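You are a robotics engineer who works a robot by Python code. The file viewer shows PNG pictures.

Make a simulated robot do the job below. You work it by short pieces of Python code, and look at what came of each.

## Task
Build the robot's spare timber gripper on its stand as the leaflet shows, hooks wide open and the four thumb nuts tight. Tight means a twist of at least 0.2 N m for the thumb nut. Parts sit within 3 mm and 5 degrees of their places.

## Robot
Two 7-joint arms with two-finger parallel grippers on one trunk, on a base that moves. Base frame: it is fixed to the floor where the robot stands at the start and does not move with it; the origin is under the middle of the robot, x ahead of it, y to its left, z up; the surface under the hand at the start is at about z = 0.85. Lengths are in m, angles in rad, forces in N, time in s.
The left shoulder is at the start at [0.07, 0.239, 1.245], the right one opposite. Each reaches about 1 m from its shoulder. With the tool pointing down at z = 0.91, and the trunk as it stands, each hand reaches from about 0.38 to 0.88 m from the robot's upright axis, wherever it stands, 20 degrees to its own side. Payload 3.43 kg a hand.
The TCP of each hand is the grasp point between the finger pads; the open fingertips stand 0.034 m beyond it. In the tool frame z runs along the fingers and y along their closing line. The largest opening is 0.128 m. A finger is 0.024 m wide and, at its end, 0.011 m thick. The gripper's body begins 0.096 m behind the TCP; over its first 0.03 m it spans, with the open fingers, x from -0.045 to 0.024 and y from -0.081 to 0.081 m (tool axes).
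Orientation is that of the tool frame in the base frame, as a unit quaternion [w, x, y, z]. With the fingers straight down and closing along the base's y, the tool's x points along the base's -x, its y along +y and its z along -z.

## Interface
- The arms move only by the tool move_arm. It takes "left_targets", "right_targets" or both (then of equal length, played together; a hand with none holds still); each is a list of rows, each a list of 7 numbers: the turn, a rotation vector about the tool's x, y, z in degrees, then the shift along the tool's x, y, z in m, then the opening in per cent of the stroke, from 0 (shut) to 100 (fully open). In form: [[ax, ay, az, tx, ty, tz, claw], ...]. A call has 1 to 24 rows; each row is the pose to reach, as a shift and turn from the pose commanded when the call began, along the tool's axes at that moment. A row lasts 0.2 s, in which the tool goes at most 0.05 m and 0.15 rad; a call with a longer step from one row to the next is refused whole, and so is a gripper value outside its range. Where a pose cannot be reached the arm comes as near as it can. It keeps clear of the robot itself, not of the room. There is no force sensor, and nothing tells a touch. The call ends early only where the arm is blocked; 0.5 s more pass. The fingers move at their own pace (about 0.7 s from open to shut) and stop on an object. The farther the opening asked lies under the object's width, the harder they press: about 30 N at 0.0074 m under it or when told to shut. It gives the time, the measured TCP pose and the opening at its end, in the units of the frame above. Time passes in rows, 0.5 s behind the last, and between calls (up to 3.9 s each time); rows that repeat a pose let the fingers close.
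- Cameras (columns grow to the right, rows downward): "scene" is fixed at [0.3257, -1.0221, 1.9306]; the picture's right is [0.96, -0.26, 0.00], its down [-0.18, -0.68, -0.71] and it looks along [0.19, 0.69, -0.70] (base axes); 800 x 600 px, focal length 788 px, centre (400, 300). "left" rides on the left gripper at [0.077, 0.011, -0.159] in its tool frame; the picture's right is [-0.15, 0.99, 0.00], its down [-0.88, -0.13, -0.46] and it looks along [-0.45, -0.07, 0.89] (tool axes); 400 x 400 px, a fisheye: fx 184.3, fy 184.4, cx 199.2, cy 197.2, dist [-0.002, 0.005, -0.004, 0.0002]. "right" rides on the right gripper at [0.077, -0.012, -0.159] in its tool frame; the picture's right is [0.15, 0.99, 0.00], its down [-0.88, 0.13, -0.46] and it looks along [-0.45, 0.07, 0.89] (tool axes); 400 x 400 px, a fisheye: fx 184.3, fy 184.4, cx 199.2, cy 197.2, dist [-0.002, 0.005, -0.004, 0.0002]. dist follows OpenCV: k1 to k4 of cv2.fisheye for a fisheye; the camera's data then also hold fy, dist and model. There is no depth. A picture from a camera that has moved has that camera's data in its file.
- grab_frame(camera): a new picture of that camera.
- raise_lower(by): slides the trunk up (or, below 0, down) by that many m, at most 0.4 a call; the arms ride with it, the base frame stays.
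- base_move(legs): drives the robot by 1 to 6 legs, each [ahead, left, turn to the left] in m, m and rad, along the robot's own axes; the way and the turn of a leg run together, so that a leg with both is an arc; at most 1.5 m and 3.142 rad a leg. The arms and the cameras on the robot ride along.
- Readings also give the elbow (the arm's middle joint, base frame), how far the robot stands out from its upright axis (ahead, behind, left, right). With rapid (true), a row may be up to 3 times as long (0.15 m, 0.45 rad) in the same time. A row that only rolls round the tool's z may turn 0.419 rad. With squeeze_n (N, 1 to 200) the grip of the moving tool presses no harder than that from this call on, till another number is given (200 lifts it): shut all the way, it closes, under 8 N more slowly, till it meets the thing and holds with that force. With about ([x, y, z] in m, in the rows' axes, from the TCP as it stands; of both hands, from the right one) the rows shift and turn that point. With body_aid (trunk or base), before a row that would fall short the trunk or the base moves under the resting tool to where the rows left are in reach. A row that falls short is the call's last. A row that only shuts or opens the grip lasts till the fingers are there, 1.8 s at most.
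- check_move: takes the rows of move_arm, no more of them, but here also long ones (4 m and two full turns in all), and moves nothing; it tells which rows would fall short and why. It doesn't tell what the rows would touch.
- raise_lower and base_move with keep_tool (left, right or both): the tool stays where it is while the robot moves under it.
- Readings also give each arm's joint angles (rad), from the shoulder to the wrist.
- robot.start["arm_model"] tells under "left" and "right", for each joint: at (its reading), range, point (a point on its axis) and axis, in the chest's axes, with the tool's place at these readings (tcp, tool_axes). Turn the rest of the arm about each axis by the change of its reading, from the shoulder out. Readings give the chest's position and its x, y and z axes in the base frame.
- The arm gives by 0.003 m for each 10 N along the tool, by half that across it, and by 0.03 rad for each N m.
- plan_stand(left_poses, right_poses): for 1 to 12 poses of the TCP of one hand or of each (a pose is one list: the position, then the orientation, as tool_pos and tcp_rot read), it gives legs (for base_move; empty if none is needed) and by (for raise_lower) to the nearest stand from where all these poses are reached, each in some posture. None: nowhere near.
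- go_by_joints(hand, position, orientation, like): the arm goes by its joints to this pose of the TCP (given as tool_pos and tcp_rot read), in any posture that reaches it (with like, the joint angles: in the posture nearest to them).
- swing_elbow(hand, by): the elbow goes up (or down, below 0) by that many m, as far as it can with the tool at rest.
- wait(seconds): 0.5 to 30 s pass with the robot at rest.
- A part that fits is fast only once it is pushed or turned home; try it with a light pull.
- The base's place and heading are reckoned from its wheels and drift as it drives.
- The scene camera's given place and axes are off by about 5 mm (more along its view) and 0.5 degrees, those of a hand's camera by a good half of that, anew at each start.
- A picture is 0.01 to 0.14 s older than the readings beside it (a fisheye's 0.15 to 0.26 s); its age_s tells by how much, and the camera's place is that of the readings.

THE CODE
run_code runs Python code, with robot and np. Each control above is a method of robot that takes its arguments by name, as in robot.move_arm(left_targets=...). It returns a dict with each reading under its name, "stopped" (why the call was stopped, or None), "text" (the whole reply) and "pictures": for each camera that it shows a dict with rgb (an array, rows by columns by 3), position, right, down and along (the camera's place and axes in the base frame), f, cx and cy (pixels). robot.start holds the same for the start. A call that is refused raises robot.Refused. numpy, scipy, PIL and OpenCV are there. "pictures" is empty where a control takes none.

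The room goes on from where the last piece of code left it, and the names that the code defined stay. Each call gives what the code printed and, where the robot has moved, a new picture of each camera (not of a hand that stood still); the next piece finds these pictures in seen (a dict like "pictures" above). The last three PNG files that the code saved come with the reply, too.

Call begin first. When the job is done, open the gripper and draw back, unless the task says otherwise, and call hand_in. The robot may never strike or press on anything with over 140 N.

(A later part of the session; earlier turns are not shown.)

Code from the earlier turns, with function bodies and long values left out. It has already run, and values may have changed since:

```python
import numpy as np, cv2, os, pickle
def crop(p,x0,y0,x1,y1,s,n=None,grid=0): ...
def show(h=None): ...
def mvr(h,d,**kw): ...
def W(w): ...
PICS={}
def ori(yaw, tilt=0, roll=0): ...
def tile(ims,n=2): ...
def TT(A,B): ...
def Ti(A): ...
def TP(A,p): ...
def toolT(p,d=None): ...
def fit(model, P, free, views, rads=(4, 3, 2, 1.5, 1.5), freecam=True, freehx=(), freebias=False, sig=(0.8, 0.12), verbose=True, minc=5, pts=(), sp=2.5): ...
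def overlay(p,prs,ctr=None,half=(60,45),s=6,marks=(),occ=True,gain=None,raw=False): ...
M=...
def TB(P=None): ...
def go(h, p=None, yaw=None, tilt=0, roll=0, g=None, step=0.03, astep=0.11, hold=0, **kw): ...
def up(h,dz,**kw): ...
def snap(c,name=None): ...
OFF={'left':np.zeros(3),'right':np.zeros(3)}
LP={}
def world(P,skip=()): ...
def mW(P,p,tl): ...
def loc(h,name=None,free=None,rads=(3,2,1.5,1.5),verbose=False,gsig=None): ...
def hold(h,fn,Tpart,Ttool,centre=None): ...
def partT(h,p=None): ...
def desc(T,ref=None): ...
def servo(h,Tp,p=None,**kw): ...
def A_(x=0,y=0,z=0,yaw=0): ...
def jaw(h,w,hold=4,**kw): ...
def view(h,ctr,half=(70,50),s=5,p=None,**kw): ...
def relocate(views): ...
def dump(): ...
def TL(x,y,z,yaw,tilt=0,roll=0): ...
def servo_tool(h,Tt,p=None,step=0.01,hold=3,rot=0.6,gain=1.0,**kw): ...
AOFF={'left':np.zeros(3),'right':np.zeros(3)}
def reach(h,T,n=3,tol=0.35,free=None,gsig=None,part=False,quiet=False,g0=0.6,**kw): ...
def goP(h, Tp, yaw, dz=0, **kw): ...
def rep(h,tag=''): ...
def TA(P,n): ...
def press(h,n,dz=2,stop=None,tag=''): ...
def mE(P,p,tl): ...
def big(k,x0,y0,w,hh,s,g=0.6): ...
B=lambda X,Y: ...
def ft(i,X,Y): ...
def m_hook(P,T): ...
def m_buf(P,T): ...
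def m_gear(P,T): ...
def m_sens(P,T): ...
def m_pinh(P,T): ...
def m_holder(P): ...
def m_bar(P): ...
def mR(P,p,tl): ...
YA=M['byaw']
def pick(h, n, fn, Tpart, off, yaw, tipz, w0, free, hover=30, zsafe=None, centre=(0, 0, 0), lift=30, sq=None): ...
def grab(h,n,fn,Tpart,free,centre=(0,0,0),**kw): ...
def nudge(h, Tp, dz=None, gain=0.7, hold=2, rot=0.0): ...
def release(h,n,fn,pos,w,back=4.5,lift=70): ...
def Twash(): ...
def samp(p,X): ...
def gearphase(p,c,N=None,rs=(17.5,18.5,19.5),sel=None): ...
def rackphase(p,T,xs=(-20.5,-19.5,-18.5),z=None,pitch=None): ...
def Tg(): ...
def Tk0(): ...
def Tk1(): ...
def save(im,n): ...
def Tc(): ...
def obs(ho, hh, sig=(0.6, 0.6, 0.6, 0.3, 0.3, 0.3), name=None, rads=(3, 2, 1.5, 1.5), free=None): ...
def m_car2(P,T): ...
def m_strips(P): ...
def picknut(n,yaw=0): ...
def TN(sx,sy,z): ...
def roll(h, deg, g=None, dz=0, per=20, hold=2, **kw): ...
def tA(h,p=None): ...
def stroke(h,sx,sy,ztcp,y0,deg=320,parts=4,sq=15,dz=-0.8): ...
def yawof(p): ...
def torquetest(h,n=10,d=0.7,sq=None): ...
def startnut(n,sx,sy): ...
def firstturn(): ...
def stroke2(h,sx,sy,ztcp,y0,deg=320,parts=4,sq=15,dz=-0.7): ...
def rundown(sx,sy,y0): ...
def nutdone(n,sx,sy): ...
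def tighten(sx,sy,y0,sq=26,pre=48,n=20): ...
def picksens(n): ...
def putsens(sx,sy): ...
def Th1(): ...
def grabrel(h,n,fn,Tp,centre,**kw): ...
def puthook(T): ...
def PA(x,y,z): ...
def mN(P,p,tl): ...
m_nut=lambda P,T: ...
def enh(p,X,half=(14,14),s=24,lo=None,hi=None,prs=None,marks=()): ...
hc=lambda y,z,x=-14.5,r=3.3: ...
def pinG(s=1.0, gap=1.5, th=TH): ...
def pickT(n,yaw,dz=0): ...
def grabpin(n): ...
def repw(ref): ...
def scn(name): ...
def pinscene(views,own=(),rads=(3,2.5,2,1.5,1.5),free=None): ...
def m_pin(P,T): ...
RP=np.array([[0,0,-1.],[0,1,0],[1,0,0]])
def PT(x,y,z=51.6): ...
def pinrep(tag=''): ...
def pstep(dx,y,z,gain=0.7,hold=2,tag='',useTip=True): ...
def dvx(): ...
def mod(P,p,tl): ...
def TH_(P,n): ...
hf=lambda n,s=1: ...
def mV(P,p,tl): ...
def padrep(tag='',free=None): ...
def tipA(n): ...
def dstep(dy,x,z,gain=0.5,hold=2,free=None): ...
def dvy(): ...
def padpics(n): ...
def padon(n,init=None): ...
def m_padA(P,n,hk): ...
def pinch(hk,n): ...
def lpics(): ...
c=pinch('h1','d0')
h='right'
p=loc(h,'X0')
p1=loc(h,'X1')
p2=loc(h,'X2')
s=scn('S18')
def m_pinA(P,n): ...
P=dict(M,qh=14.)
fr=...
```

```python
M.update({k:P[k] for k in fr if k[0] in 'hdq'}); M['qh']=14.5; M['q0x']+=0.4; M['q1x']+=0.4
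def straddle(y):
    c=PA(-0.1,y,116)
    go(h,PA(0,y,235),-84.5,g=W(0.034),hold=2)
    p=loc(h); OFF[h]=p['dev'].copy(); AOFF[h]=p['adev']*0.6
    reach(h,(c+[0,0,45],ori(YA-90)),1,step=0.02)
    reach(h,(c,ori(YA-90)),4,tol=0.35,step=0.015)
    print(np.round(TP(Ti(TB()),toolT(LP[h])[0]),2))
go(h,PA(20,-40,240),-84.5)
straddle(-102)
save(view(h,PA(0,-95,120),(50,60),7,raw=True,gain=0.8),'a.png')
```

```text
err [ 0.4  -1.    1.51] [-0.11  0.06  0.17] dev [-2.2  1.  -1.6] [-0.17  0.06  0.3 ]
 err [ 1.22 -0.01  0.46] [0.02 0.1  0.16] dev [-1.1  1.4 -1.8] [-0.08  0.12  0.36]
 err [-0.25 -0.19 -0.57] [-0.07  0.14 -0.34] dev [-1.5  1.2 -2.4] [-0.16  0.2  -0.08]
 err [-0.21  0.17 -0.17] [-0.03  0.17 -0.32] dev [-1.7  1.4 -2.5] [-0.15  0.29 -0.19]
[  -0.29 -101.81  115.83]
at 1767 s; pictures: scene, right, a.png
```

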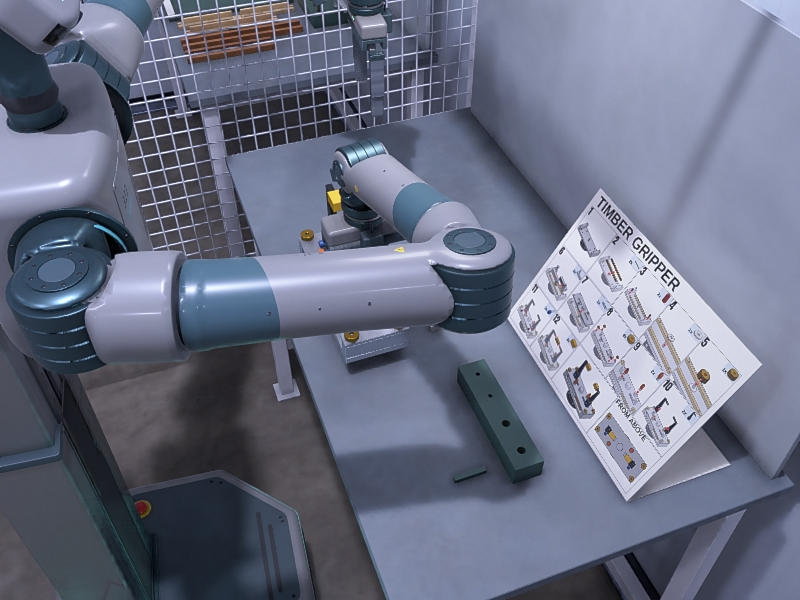

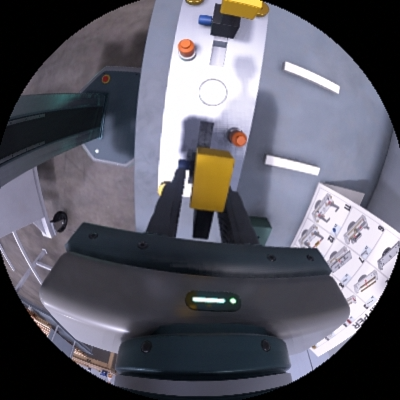

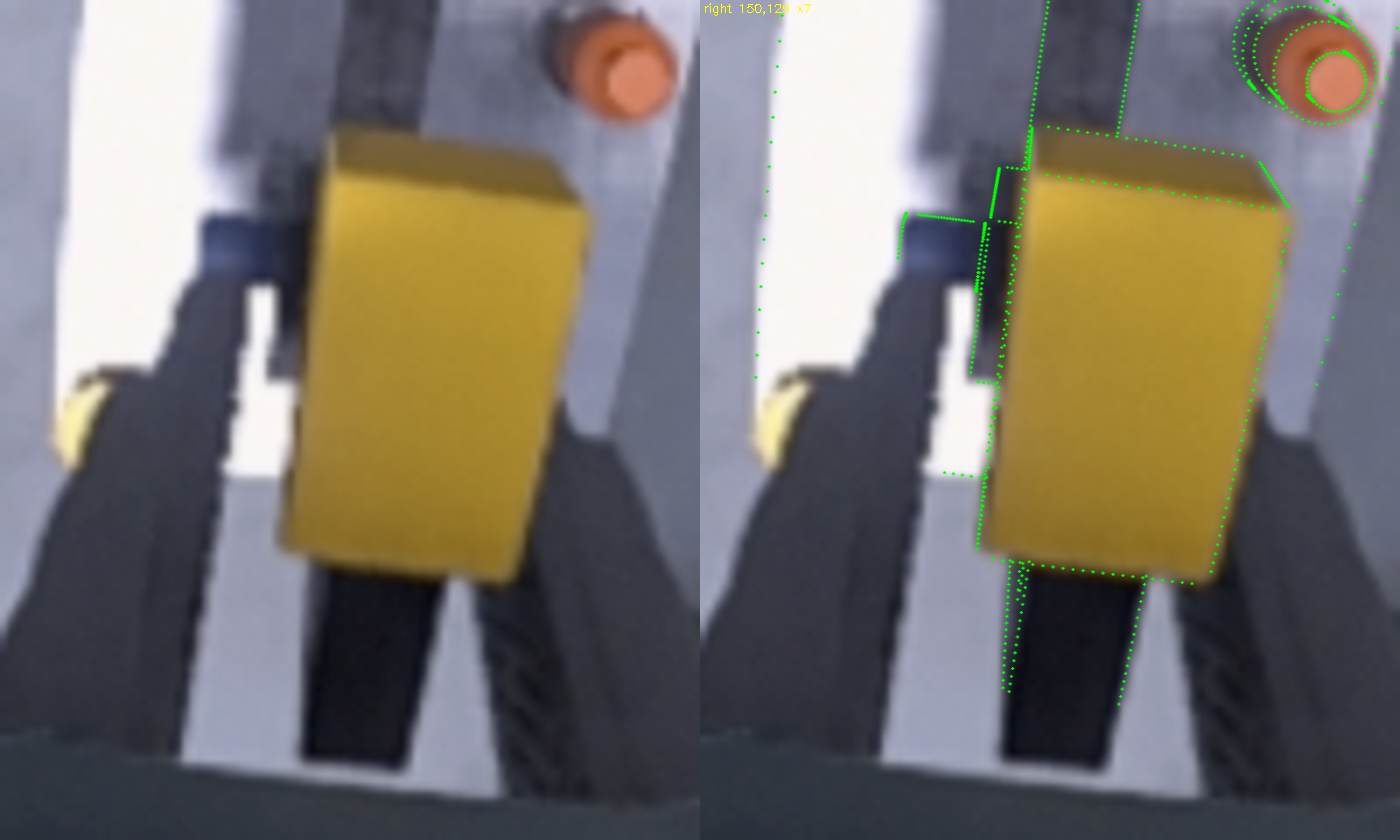

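```python
jaw(h,18,hold=3,squeeze_n=12); print(jaw(h,0,hold=6,squeeze_n=12))
p=loc(h,free={**hf('h0',0.8),'q1x':1}); print(np.round(TP(Ti(TB()),toolT(p)[0]),2))
print(jaw(h,34,hold=4,squeeze_n=200))
p=loc(h,free={**hf('h0',0.8),'q1x':1,'d1m':.5})
a=view(h,PA(0,-95,120),(50,60),7,gain=0.8)
up(h,120,step=0.02)
straddle(102)
b=view(h,PA(0,95,120),(50,60),7,gain=0.8)
save(np.hstack([a,b]),'a.png')
```

```text
11.799999999999999
h0x=1.07(0.45) h0y=-95.67(0.60) h0a=90.19(0.32) h0rx=-0.25(0.27) h0ry=-0.55(0.22) q1x=-14.97(0.35) | [(1076, 0.24)]
[  -0.29 -102.27  116.52]
34.0
h0x=0.60(0.36) h0y=-95.51(0.54) h0a=90.45(0.32) h0rx=-0.18(0.28) h0ry=-0.32(0.20) q1x=-15.27(0.38) d1m=12.99(0.45) | [(1058, 0.27)]
 err [ 0.65 -2.13 -0.04] [ 0.08 -0.02 -0.09] dev [ 0.2 -0.8 -2. ] [ 0.08  0.06 -0.14]
 err [-0.28  1.12 -1.35] [-0.01  0.03 -0.12] dev [-0.3  1.1 -3.3] [ 0.02  0.1  -0.21]
 err [-1.27 -0.51 -0.17] [-0.   -0.01 -0.12] dev [-1.6  0.4 -3.3] [ 0.02  0.07 -0.26]
 err [ 0.41 -0.08  0.86] [-0.03 -0.   -0.17] dev [-1.   0.4 -2.4] [-0.01  0.08 -0.36]
 err [0.4  0.34 0.71] [-0.05  0.01 -0.15] dev [-0.6  0.8 -1.8] [-0.04  0.09 -0.41]
[  0.34 102.3  116.71]
at 1781 s; pictures: scene, right, a.png
```

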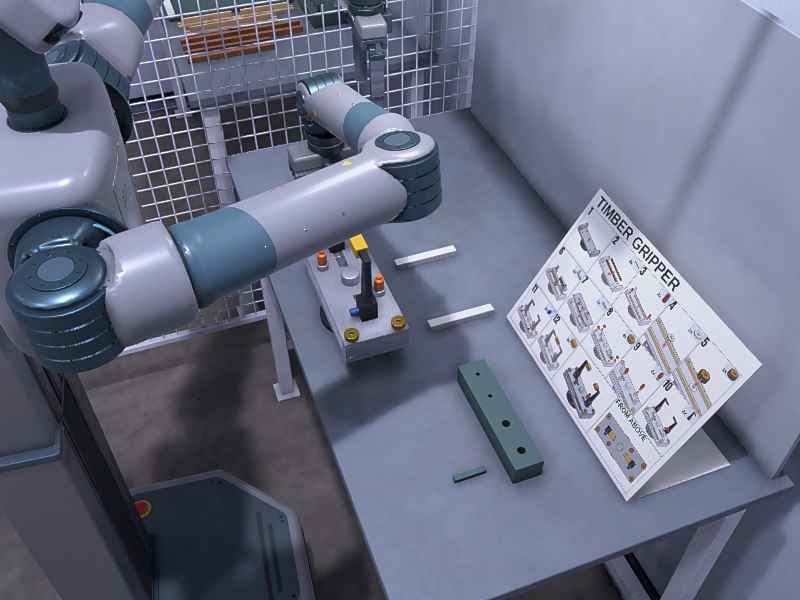

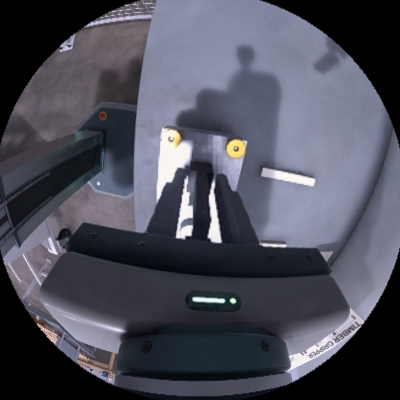

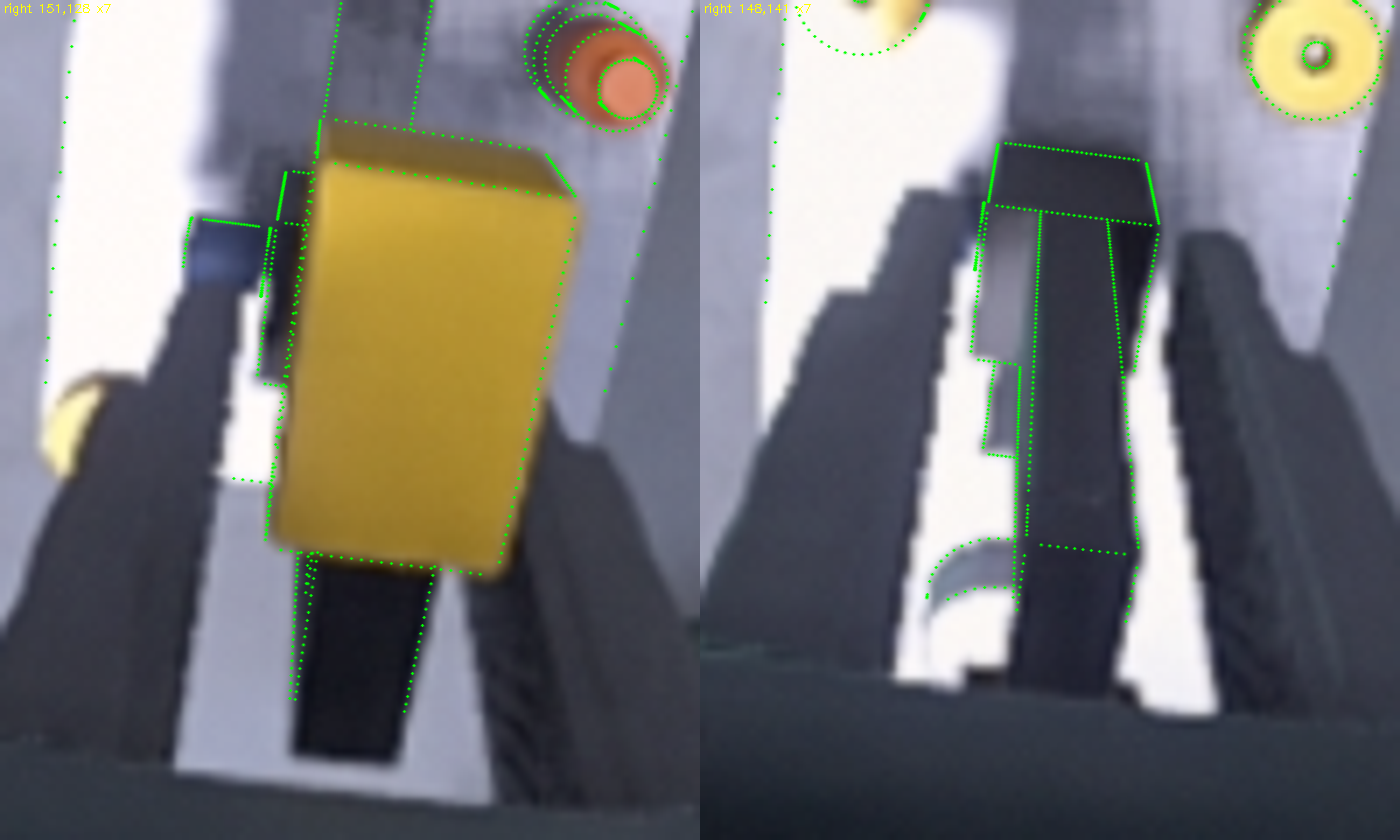

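```python
mvr(h,TB()[1]@np.array([-0.7,0,0])/1000,hold=2); p=loc(h); print(np.round(TP(Ti(TB()),toolT(p)[0]),2))
jaw(h,18,hold=3,squeeze_n=12); print(jaw(h,0,hold=6,squeeze_n=12))
print(jaw(h,34,hold=4,squeeze_n=200))
up(h,122,step=0.02)
go(h,PA(20,30,245),-84.5,g=W(0.002))
go(h,PA(30,0,240),5.5,hold=3)
p2=loc(h,'X3')
go(h,PA(-30,0,240),5.5,hold=3)
p3=loc(h,'X4')
fr2={**hf('h0',0.8),**hf('h1',0.8),'d0m':1,'d1m':1,'q0x':1.5,'q1x':1.5,'q0y':1,'q1y':1}
fit(mW,M,fr2,[p2,p3],rads=(2,1.5,1.5))
save(tile([overlay(q,world(M),PA(-14,y,52),(18,18),12,gain=0.8,raw=True) for q in(p2,p3) for y in(95,-95)],2),'b.png')
s=scn('S19'); s['occ']=[]
save(overlay(s,None,PA(-14,-95,52),(24,18),18,gain=0.7),'a.png')
```

```text
[ -0.74 102.42 115.8 ]
11.799999999999999
34.0
h0x=0.67(0.29) h0y=-95.35(0.28) h0a=90.88(0.30) h0rx=-0.15(0.23) h0ry=-0.21(0.17) h1x=0.24(0.31) h1y=95.87(0.27) h1a=-90.03(0.30) h1rx=-0.14(0.18) h1ry=-0.21(0.17) d0m=13.03(0.36) d1m=13.05(0.42) q0x=-15.39(0.33) q1x=-15.06(0.34) q0y=95.82(0.30) q1y=-94.66(0.33) | [(1918, 0.23), (1936, 0.26)]
at 1794 s; pictures: scene, right, b.png, a.png
```

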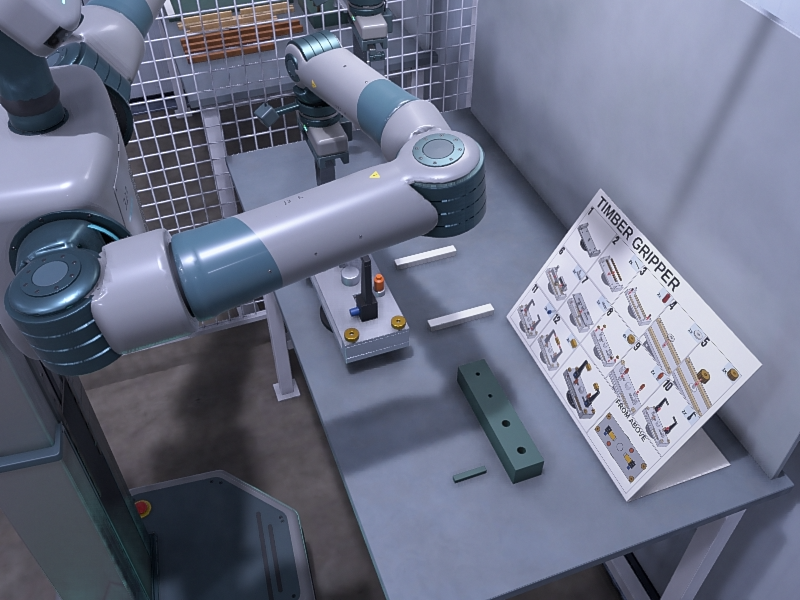

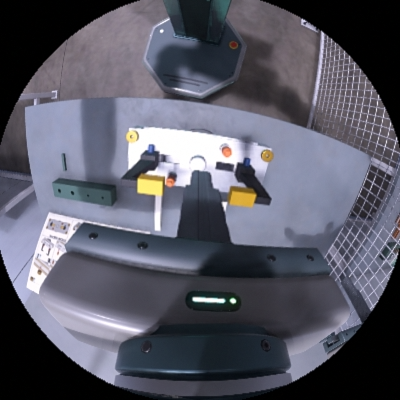

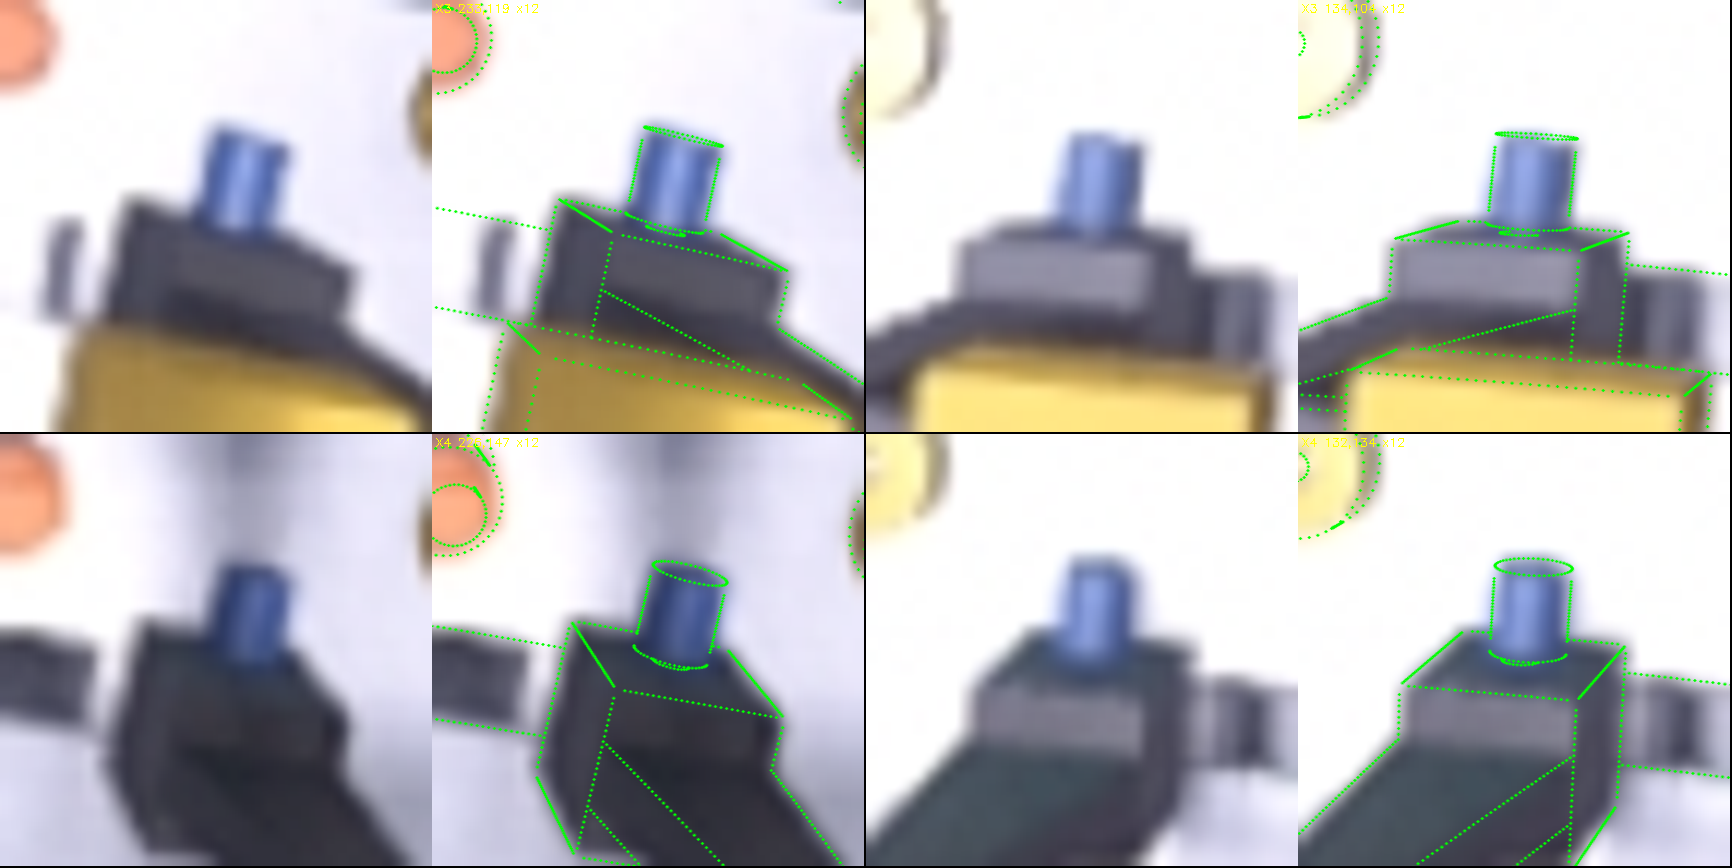

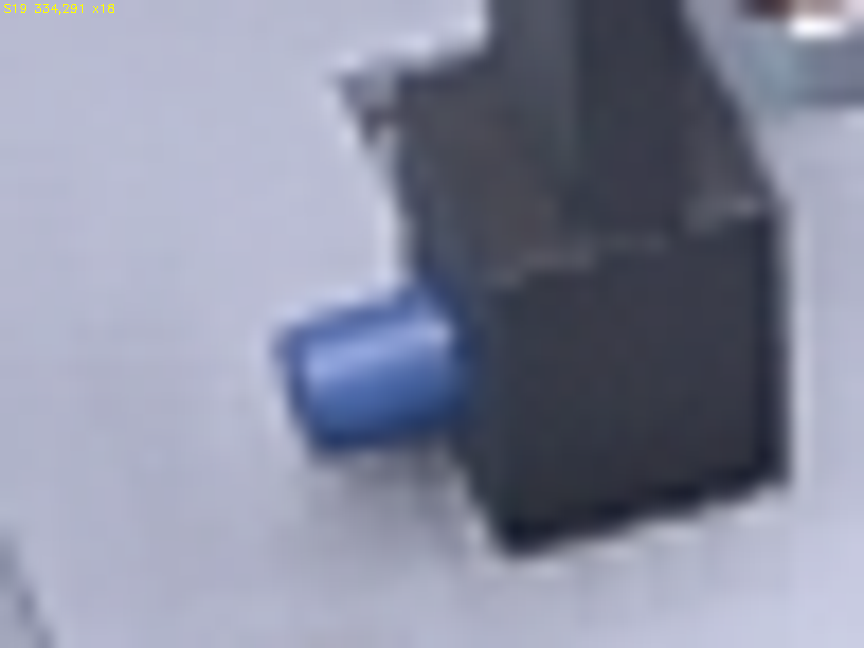

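```python
go(h,(500,-200,1190),0)
go(h,(640,-420,1190),-10,g=100,hold=4); show(h); show('left')
s=snap('scene','final')
save(crop(s['rgb'],280,160,440,380,5),'a.png')
dump()
```

```text
right [ 0.6371 -0.4161  1.1884] rpy [  0.1    0.12 -10.13] w 0.1281 q [1.702, 0.894, -1.477, 1.855, -1.438, 1.733, -1.991] elb [0.4235, -0.6697, 1.3665] stop None t 1799.9
left [0.6171 0.3312 1.1517] rpy [-0.11 -0.   -0.37] w 0.1279 q [2.145, 1.122, -2.166, 1.808, 1.785, -1.449, 0.597] elb [0.3118, 0.4966, 1.4248] stop None t 1799.9
at 1800 s; pictures: scene, right, a.png
```

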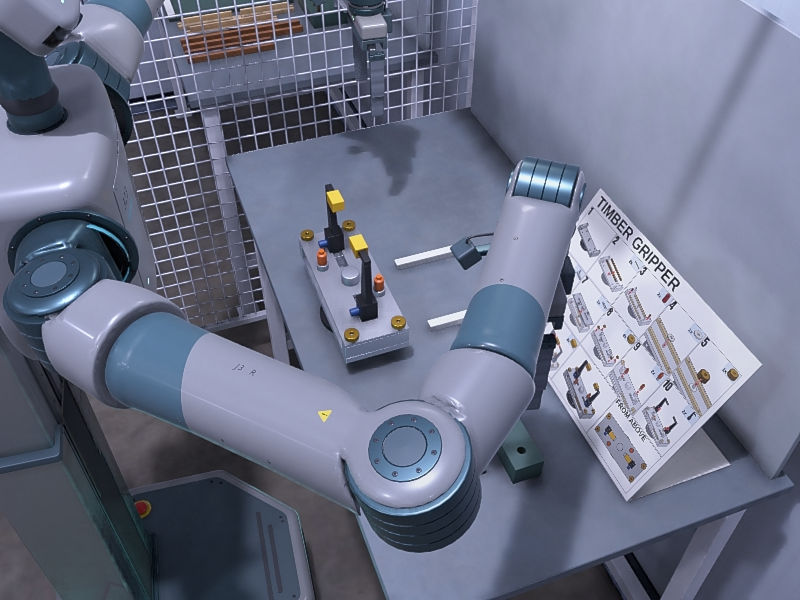

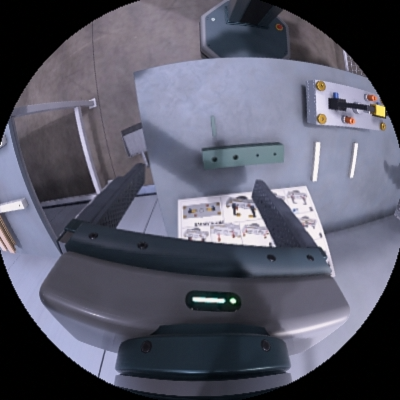

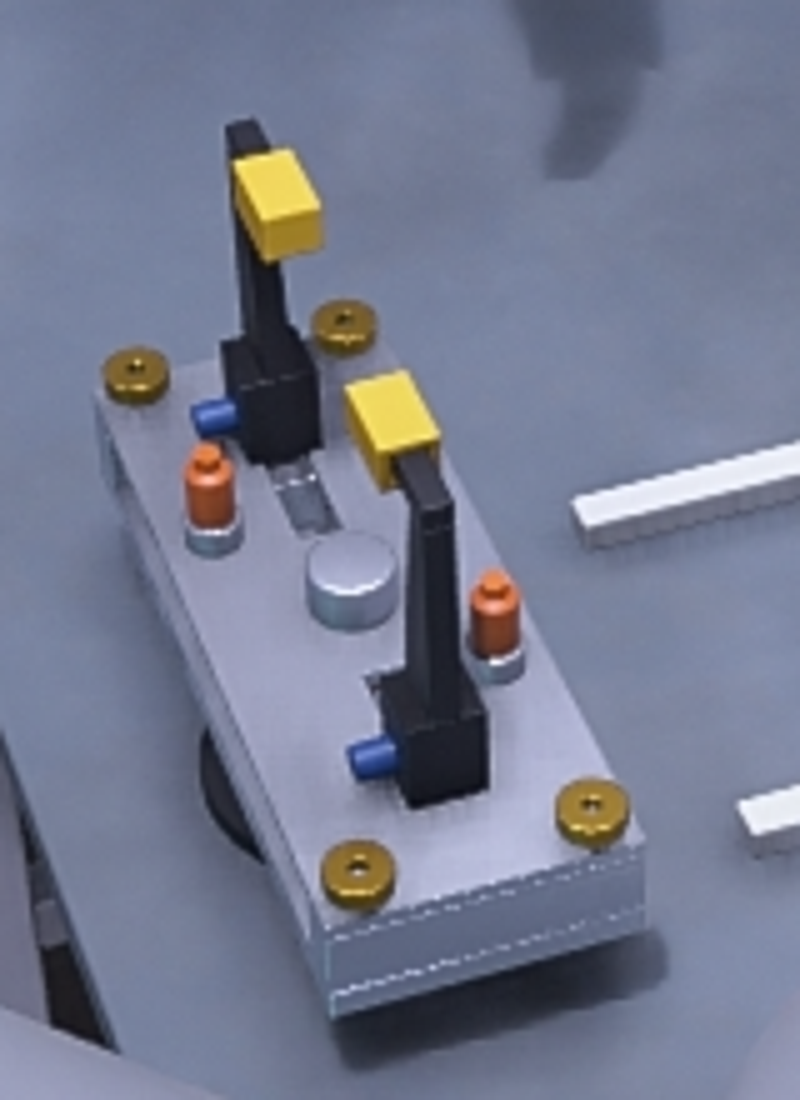

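Request:
hand_in()

```text
Handed in.
```

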